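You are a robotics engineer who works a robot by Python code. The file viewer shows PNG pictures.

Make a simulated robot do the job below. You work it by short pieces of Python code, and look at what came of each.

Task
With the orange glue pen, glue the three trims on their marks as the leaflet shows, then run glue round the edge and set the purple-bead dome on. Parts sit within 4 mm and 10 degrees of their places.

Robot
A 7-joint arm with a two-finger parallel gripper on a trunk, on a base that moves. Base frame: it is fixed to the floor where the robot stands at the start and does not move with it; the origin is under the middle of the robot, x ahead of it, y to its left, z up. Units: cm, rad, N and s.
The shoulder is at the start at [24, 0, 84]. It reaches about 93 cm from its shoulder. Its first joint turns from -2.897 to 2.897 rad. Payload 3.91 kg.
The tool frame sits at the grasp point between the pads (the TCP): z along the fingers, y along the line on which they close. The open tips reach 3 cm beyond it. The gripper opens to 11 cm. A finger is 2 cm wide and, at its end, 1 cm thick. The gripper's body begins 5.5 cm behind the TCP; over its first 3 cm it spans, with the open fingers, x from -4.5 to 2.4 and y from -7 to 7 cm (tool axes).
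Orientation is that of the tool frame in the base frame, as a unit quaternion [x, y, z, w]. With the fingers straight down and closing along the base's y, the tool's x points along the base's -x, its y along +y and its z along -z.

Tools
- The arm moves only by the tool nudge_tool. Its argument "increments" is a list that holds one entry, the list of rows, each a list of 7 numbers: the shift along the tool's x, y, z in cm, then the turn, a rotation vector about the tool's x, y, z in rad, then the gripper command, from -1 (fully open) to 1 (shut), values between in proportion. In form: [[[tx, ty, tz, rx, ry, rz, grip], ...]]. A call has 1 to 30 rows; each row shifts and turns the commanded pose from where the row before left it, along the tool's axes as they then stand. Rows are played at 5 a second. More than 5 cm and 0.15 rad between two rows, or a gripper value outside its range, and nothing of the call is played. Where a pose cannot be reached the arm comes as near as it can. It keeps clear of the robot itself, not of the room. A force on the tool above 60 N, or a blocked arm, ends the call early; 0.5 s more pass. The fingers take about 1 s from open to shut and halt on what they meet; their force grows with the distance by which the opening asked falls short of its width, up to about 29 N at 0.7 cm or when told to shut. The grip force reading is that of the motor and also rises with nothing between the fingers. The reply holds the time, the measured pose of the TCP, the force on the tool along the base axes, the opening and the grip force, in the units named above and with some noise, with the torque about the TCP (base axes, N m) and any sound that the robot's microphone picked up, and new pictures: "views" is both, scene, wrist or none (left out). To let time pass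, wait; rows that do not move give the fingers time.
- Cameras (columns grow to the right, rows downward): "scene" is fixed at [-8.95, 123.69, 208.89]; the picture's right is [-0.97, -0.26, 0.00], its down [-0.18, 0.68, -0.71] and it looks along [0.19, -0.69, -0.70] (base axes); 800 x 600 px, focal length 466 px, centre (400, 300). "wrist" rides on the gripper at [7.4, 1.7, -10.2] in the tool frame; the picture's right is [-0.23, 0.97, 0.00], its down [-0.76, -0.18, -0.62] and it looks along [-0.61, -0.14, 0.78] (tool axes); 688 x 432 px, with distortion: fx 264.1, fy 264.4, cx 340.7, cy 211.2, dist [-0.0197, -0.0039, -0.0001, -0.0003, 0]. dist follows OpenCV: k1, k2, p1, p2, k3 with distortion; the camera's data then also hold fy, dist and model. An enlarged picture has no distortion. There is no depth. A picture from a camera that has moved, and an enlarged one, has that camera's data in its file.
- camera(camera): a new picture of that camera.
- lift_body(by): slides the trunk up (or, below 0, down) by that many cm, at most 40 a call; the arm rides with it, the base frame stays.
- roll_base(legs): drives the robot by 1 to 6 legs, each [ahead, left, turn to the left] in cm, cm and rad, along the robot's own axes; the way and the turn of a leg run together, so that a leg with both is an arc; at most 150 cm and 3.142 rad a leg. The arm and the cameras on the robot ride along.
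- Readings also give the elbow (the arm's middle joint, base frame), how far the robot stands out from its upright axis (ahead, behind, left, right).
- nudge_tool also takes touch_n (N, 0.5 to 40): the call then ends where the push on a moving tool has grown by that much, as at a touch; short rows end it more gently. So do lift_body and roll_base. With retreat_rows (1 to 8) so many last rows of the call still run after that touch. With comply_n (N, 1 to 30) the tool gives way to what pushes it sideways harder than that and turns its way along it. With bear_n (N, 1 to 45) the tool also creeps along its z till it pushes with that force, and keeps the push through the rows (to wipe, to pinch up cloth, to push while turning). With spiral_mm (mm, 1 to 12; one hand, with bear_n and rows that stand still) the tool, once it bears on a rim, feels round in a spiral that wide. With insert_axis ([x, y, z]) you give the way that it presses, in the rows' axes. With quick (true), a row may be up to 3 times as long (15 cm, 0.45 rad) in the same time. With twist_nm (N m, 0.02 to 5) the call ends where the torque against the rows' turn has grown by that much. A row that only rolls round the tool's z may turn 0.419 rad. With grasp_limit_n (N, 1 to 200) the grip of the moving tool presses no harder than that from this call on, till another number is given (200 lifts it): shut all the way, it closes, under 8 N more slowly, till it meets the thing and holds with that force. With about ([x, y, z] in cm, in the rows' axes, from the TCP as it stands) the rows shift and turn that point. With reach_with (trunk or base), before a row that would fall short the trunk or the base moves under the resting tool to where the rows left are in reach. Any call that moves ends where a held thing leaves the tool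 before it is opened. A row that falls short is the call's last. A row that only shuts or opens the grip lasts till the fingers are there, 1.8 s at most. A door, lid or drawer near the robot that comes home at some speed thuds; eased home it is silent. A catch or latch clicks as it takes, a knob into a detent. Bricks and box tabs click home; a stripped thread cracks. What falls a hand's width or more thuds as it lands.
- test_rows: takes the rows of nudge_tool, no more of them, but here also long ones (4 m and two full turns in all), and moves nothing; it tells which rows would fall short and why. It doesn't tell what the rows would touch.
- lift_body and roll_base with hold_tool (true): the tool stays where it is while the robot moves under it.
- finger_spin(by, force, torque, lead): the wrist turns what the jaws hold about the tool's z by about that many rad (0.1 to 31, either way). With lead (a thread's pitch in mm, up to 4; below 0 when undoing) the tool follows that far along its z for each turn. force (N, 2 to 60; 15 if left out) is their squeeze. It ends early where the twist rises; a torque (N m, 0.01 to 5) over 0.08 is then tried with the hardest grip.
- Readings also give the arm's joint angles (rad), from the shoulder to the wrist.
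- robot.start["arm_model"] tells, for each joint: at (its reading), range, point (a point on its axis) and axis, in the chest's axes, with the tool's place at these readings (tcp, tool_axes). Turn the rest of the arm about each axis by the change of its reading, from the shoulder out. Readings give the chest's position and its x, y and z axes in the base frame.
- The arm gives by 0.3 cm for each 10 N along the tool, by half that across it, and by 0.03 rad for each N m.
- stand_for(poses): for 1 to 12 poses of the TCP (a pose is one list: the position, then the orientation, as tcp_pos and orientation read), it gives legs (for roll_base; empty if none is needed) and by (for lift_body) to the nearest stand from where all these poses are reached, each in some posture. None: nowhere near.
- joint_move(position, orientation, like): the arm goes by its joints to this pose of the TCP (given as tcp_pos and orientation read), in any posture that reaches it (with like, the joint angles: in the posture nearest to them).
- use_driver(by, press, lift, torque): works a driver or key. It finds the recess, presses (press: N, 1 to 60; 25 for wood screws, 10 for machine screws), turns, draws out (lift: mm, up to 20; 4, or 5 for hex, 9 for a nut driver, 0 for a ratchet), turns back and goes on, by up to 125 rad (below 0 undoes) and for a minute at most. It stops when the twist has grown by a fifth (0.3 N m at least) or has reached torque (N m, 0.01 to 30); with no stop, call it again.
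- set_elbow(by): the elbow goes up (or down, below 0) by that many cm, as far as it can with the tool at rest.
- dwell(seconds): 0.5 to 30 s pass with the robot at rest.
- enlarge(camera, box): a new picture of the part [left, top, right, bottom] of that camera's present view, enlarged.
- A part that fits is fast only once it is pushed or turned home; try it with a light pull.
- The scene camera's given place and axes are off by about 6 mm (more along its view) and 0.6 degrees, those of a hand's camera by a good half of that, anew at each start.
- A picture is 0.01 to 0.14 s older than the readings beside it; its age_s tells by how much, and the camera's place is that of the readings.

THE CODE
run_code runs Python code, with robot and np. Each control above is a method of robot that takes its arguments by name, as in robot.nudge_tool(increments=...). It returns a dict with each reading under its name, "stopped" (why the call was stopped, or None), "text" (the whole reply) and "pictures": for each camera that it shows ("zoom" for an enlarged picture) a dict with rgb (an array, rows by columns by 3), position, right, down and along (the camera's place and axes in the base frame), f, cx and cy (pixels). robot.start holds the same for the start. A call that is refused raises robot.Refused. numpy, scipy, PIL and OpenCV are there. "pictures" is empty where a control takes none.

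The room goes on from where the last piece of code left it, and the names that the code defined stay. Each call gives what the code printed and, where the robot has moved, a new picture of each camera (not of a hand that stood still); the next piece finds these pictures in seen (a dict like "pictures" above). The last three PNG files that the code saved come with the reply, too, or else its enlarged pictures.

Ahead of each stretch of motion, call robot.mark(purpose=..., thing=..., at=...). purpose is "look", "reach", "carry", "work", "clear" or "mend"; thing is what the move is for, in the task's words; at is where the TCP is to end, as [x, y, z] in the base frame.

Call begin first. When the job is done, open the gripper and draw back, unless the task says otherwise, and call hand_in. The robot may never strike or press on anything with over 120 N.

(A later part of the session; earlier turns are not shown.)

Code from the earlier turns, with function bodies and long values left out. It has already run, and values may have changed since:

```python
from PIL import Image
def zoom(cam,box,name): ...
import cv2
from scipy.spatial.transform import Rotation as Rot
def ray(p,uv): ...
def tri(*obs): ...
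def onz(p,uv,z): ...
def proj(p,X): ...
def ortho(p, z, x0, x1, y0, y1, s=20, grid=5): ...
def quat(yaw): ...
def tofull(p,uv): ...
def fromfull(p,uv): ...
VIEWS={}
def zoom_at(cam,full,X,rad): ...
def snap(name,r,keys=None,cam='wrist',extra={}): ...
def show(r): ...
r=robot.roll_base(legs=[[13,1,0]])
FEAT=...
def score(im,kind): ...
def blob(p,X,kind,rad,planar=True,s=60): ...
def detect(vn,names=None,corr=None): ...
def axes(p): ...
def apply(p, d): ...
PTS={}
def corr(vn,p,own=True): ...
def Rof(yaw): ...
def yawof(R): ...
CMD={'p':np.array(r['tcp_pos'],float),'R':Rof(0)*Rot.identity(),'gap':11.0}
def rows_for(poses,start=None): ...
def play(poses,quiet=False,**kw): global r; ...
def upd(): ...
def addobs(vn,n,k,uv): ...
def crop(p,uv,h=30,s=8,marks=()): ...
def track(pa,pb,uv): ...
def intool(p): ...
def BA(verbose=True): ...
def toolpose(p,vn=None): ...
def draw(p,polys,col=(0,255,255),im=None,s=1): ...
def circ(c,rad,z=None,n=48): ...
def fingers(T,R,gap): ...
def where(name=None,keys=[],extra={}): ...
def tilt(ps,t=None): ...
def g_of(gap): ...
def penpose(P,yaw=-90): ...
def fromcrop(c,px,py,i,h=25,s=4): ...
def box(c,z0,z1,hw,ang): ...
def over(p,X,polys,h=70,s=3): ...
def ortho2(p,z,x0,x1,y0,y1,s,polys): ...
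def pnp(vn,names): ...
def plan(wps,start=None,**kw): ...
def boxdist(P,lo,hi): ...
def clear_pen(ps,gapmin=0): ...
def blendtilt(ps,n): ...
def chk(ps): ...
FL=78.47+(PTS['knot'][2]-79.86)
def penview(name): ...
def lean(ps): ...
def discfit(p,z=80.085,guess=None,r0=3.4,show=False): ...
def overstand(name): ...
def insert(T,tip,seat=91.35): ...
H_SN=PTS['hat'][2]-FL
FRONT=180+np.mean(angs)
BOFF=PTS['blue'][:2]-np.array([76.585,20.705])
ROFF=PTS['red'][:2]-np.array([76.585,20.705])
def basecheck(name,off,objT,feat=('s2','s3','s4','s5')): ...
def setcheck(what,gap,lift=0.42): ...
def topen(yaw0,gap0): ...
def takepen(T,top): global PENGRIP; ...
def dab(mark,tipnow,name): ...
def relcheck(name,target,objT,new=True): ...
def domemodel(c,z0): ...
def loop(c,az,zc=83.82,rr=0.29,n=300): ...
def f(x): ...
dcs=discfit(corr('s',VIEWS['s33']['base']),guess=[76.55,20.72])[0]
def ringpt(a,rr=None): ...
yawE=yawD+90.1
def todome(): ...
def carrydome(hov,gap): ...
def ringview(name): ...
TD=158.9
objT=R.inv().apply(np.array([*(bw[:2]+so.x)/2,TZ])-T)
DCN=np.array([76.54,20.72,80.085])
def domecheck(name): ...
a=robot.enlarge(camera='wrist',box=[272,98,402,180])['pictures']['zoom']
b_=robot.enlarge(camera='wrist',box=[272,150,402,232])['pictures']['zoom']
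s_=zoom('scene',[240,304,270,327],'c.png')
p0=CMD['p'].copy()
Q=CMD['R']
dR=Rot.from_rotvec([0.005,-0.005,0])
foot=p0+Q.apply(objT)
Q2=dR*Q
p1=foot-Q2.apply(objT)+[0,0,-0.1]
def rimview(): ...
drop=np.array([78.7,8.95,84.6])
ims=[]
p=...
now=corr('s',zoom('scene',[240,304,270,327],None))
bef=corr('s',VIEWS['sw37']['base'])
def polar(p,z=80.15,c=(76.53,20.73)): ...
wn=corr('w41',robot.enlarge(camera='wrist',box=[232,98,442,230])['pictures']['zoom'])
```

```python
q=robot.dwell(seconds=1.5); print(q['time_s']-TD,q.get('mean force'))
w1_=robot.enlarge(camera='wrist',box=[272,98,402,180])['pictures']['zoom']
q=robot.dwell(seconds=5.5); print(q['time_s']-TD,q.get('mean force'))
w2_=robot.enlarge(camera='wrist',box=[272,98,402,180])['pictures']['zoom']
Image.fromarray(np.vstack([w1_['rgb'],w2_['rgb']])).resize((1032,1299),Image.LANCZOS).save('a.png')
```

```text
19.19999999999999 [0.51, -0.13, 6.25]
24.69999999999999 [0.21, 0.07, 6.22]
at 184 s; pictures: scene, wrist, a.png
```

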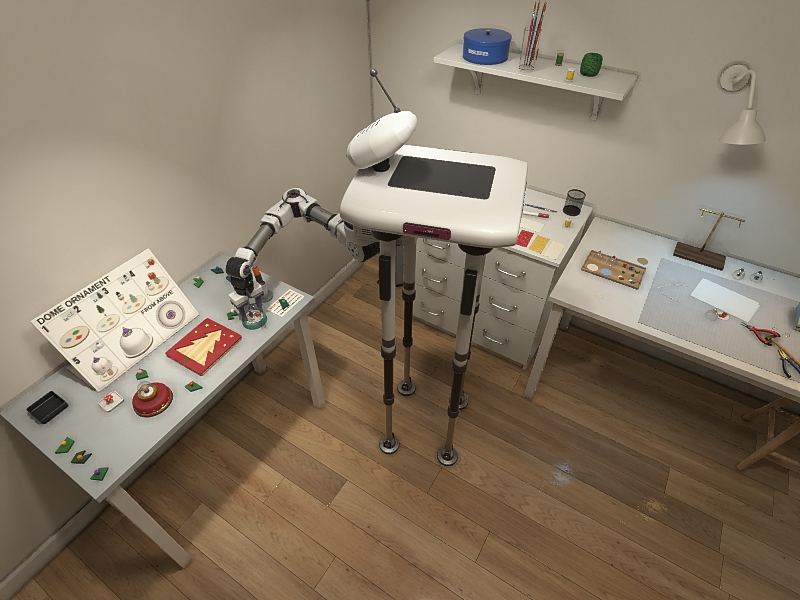

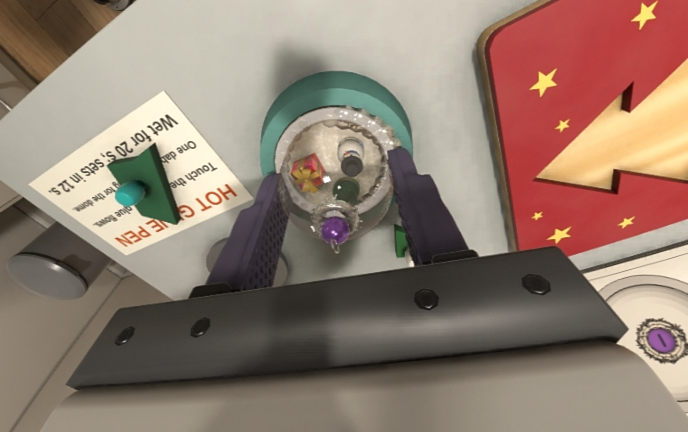

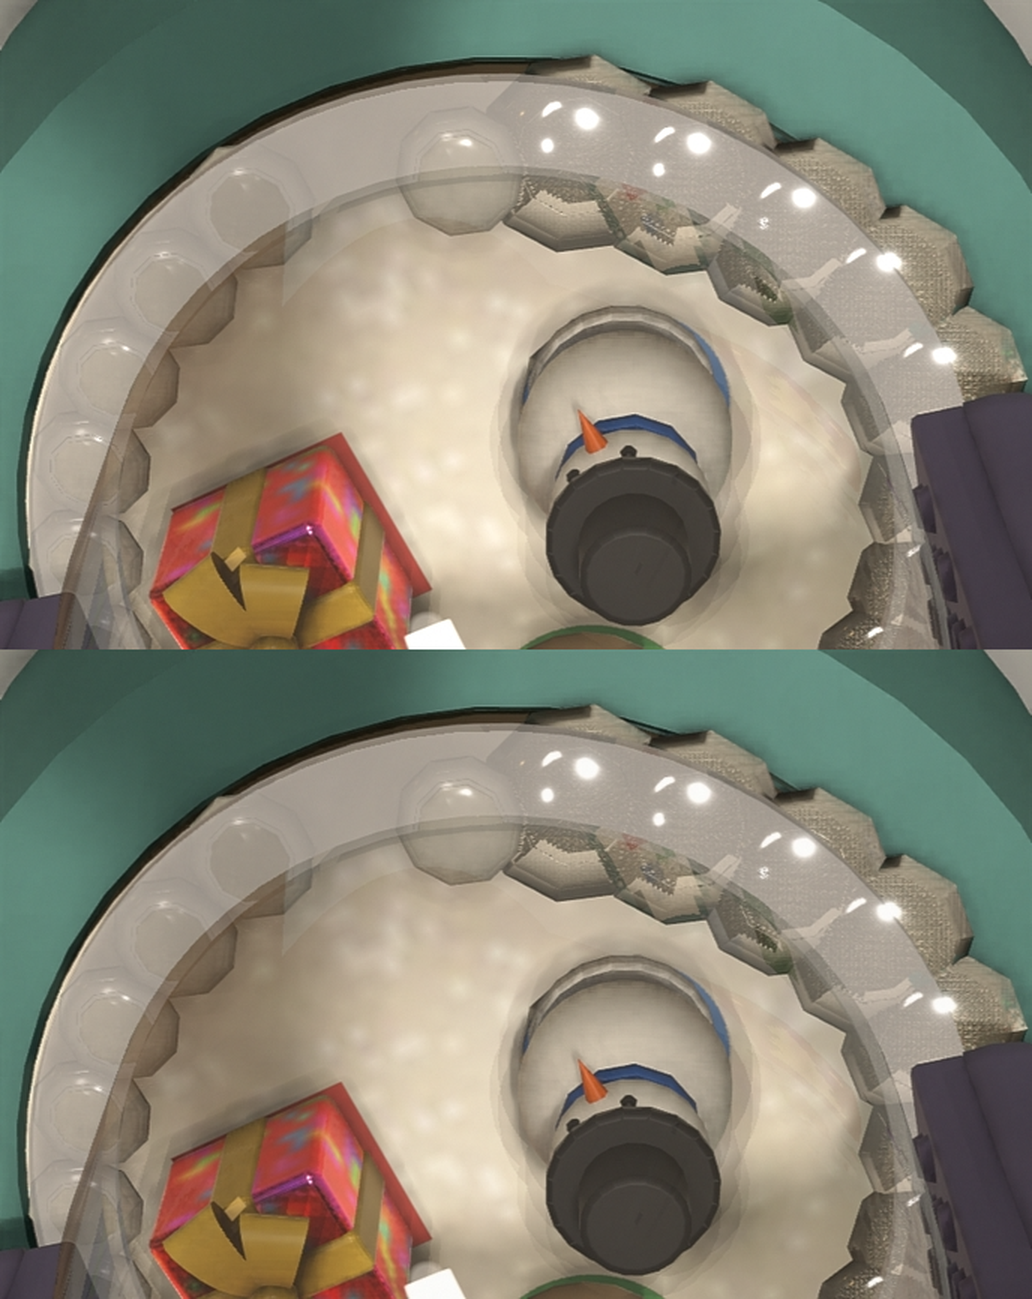

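```python
q=robot.dwell(seconds=8); print(q['time_s'],q.get('mean force'),q.get('sound'))
A=zoom('scene',[234,302,274,332],None); Aw=robot.enlarge(camera='wrist',box=[262,80,412,175])['pictures']['zoom']
p0=CMD['p'].copy();Q=CMD['R']; lift=0.45
robot.mark(purpose='work',thing='light pull on the glued dome',at=[float(x) for x in p0+[0,0,lift]])
play([(p0+[0,0,lift*s],Q,5.35) for s in(0.4,0.75,1,1,1)]); print(r.get('mean force'))
B=zoom('scene',[234,302,274,332],None); Bw=robot.enlarge(camera='wrist',box=[262,80,412,175])['pictures']['zoom']
Image.fromarray(np.hstack([A['rgb'][60:520,150:650],B['rgb'][60:520,150:650]])).save('a.png');Image.fromarray(np.vstack([Aw['rgb'],Bw['rgb']])).save('b.png')
for n,uv in [('gift',(455,265)),('snowman',(375,335)),('bead',(342,142)),('holder',(340,502))]: print(n,track(A,B,uv)-uv)
```

```text
191.6 [0.33, -0.17, 6.22] None
t 192.7 rows 5 tcp [76.61, 20.75, 84.15] err [0.07 0.17 0.23] mrad [-1.  0. -6.] F [-0.4, 0.4, 0.0] gap 5.58 7.3 elbow [69.62, -14.45, 109.37] stopped None
[-0.18, 0.22, 0.17]
gift [ -5.74 -10.9 ]
snowman [ -6.17 -10.85]
bead [ -5.99 -11.39]
holder [-0.03 -0.  ]
at 193 s; pictures: scene, wrist, a.png, b.png
```

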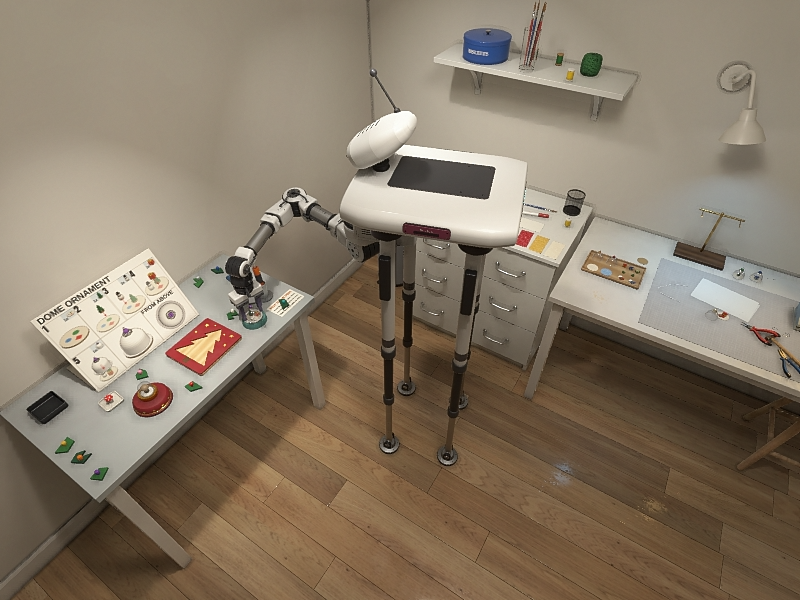

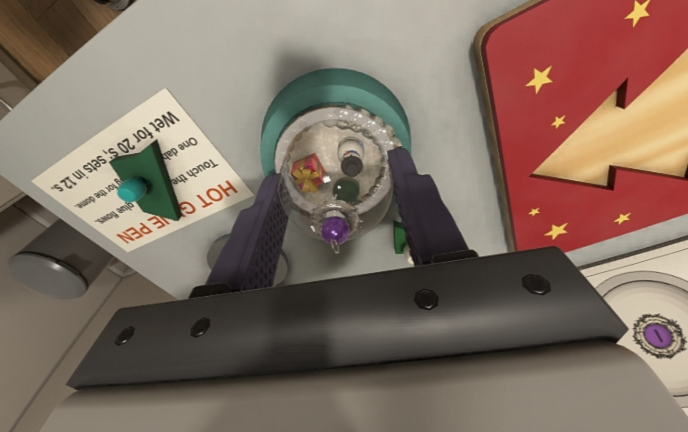

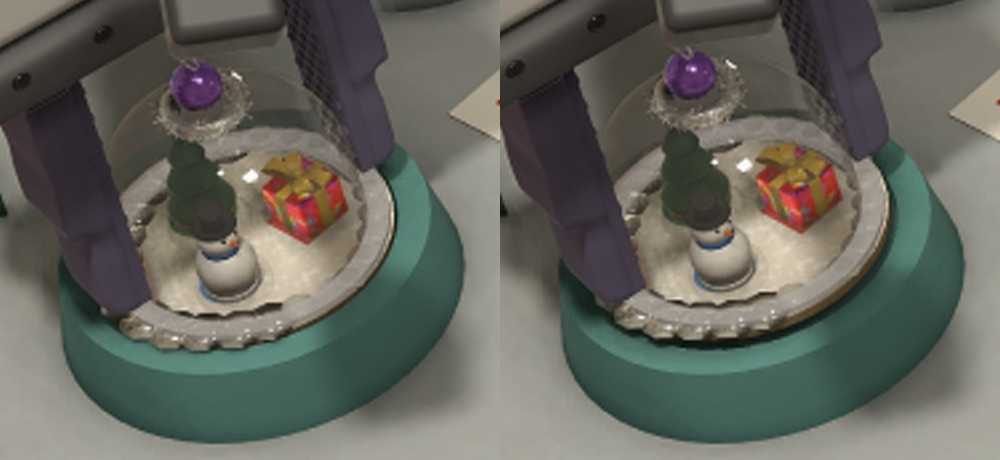

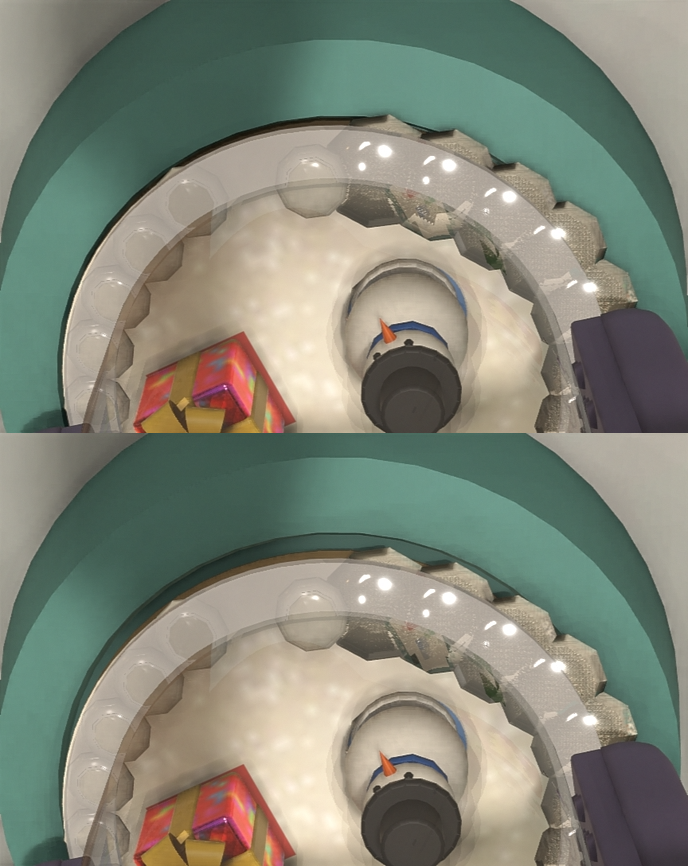

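```python
p0=CMD['p'].copy();Q=CMD['R']
robot.mark(purpose='clear',thing='purple-bead dome',at=[72.0,20.5,101.0])
ps=[(p0+[0,0,-0.18],Q,5.35),(p0+[0,0,-0.36],Q,5.35)]; ps+=[ps[-1]]*2
play(ps); print(r.get('mean force'))
C=zoom('scene',[234,302,274,332],None); sh=track(A,C,(455,265))-(455,265); print('disc shift',sh)
assert abs(sh[1])<4.5 and np.abs(r['force']).max()<6
p0=CMD['p'].copy()
ps=[(p0,Q,8.5)]+lean(plan([(p0+[0,0,9],yawE,8.5,3,14),([70.0,21.0,102.0],yawE,11.0,0,18)],amax=35))
chk(ps); print(clear_pen(ps),robot.test_rows(increments=[rows_for(ps)])['text']); assert clear_pen(ps).min()>2
play(ps)
v,T,R=where('w50',keys=['stars','stars2'],extra={'dome':(DCN+[0,0,2],5.5)})
VIEWS['s50']={'base':zoom('scene',[232,298,276,331],'b.png'),'all':zoom('scene',[180,240,320,345],'c.png')}
Image.fromarray(v['dome']['rgb']).resize((1032,650),Image.LANCZOS).save('a.png')
```

```text
t 193.6 rows 4 tcp [76.4, 20.79, 83.85] err [-0.14  0.21  0.29] mrad [-1.  0. -6.] F [1.2, 0.1, 3.3] gap 5.58 7.4 elbow [69.94, -14.53, 109.48] stopped None
[1.67, 0.73, 2.46]
disc shift [-0.25  0.17]
10 rows; max step 3.44 0.007
[ 3.08  3.1   3.1   3.5   3.91  5.08  7.35  9.77 11.65 12.8 ] every row is in reach
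t 196.7 rows 10 tcp [70.08, 21.31, 102.02] err [0.08 0.31 0.02] mrad [-4.  2. -2.] F [0.1, 0.3, 0.0] gap 10.97 0.0 elbow [68.15, -14.44, 118.53] stopped None
   cam-tcp [ 70.09  21.15 102.11] err [0.09 0.15 0.11] mrad [-4.   1.8 -4.3] age 0.023
at 197 s; pictures: scene, wrist, b.png, c.png, a.png
```

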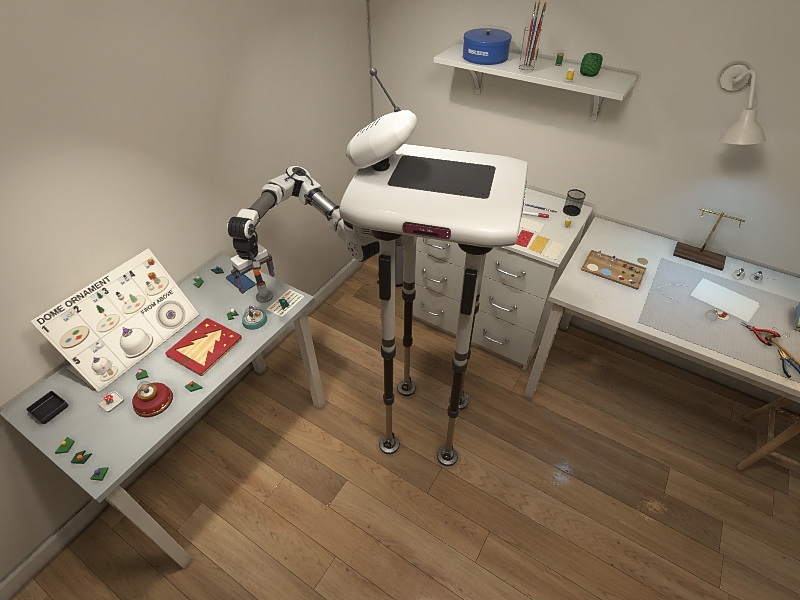

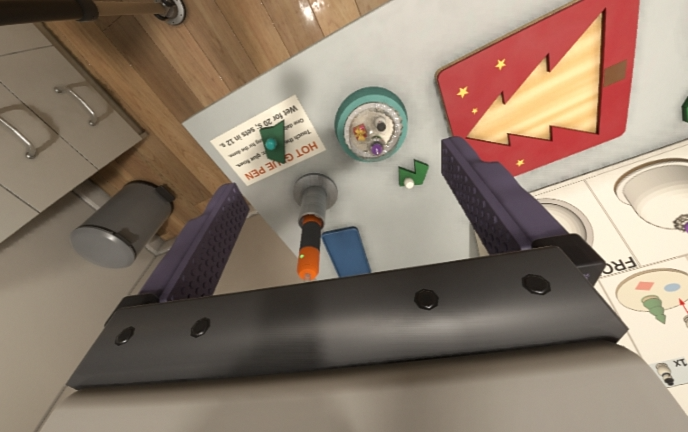

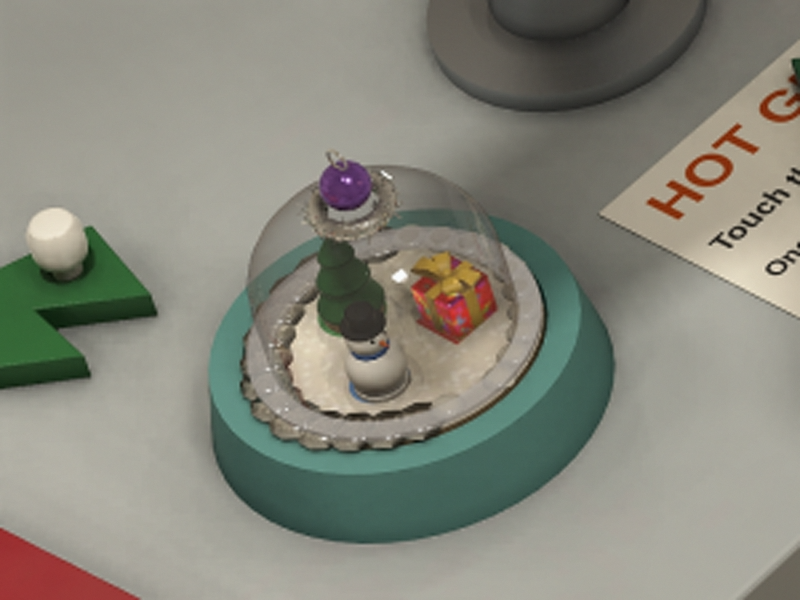

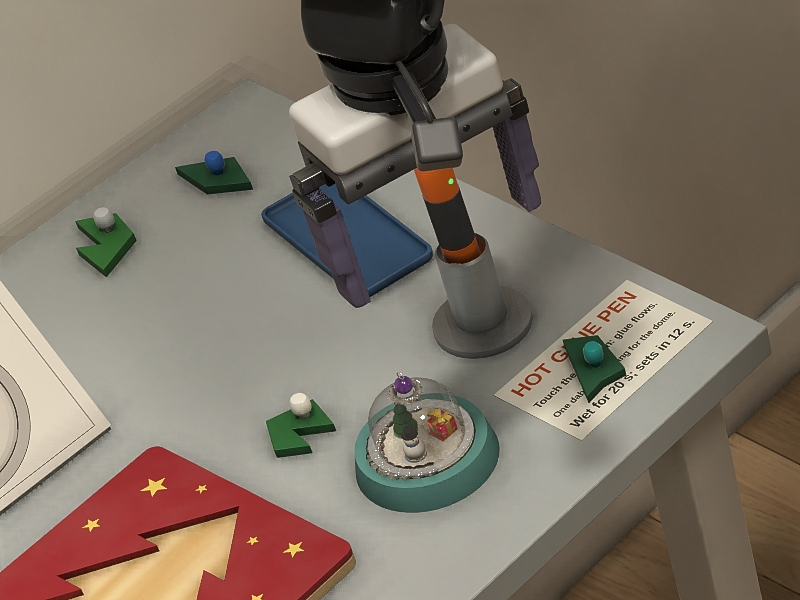

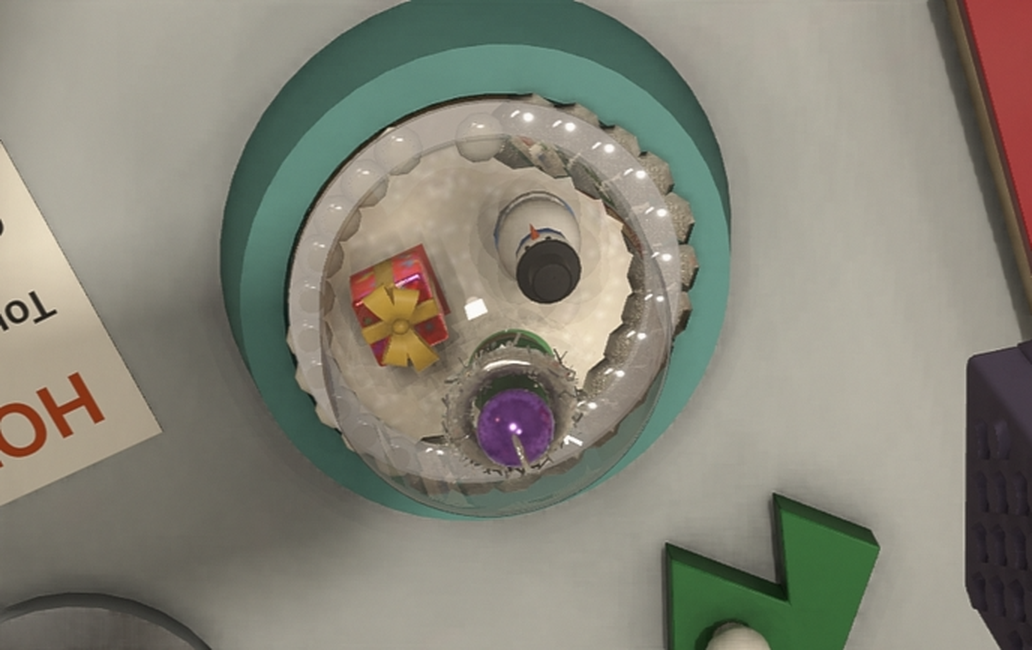

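```python
v=VIEWS['w50']; FEAT['bead2']=([76.55,20.73,85.17],'dome','p',1.6)
detect('w50',['s2','s3','s4','s5','s6'],corr); pnp('w50',['s2','s3','s4','s5','s6'])
wp=corr('w50',v['dome']); sp=corr('s',VIEWS['s50']['base'])
X,e=tri((wp,blob(wp,[76.55,20.73,85.17],'p',1.6,planar=False)[0]),(sp,blob(sp,[76.55,20.73,85.17],'p',1.6,planar=False)[0])); print('bead',X,e,'disc centre',dcs[:2],'offset mm',10*np.linalg.norm(X[:2]-dcs[:2]))
k=onz(wp,(400/1.5,326/1.5),80.085+PTS['knot'][2]-FL); h=onz(wp,(548/1.5,282/1.5),80.085+H_SN)
print('gift off mm',10*np.linalg.norm(k[:2]-dcs[:2]-ROFF),'snowman off mm',10*np.linalg.norm(h[:2]-dcs[:2]-BOFF))
Image.fromarray(over(wp,X+[0,0,0.5],[loop(X,FRONT,X[2]+0.86,0.28)],h=45,s=6)).save('a.png')
now=robot.camera(camera='scene')['pictures']['scene']['rgb']; st=robot.start['pictures']['scene']['rgb']
Image.fromarray(np.hstack([st[230:500,0:330],now[230:500,0:330]])).resize((1320,540),Image.LANCZOS).save('b.png')
```

```text
w50 s4 [330.63 294.93] area 0.24 [83.12 31.2  79.59]
w50 s5 [271.66 201.03] area 0.68 [80.19 31.17 79.59]
w50 s6 [466.15  57.69] area 0.50 [80.37 35.61 79.58]
bead [76.53 20.73 85.12] [0.005547646596229589, 0.005547646596227861] disc centre [76.52 20.73] offset mm 0.15816020135558295
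gift off mm 1.0702955186481775 snowman off mm 1.2388690221767351
at 197 s; pictures: a.png, b.png
```

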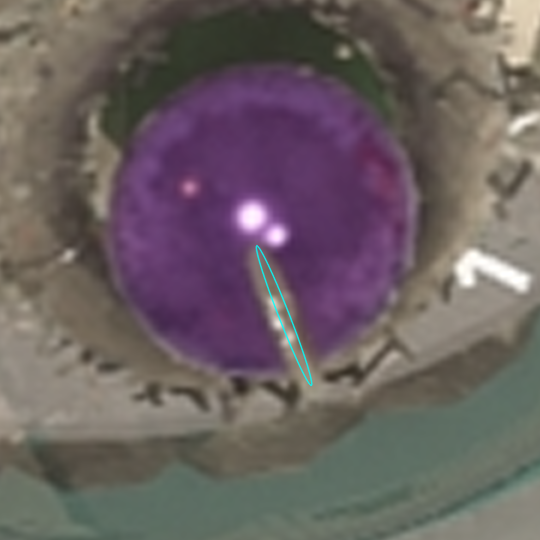

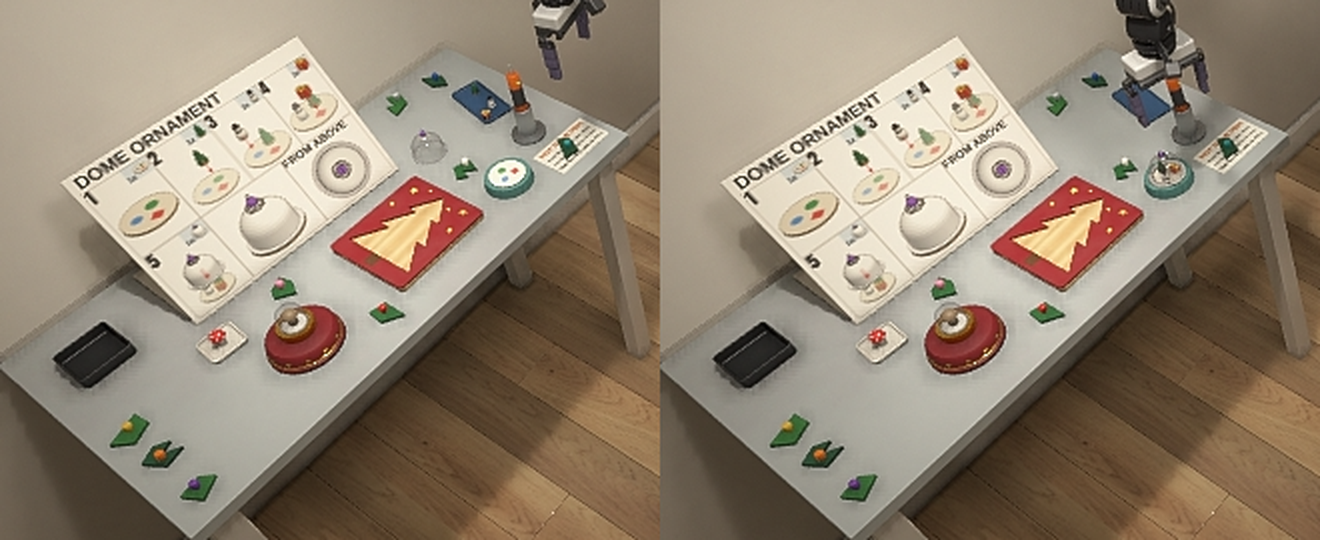

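Request:
hand_in()

```text
Handed in.
```

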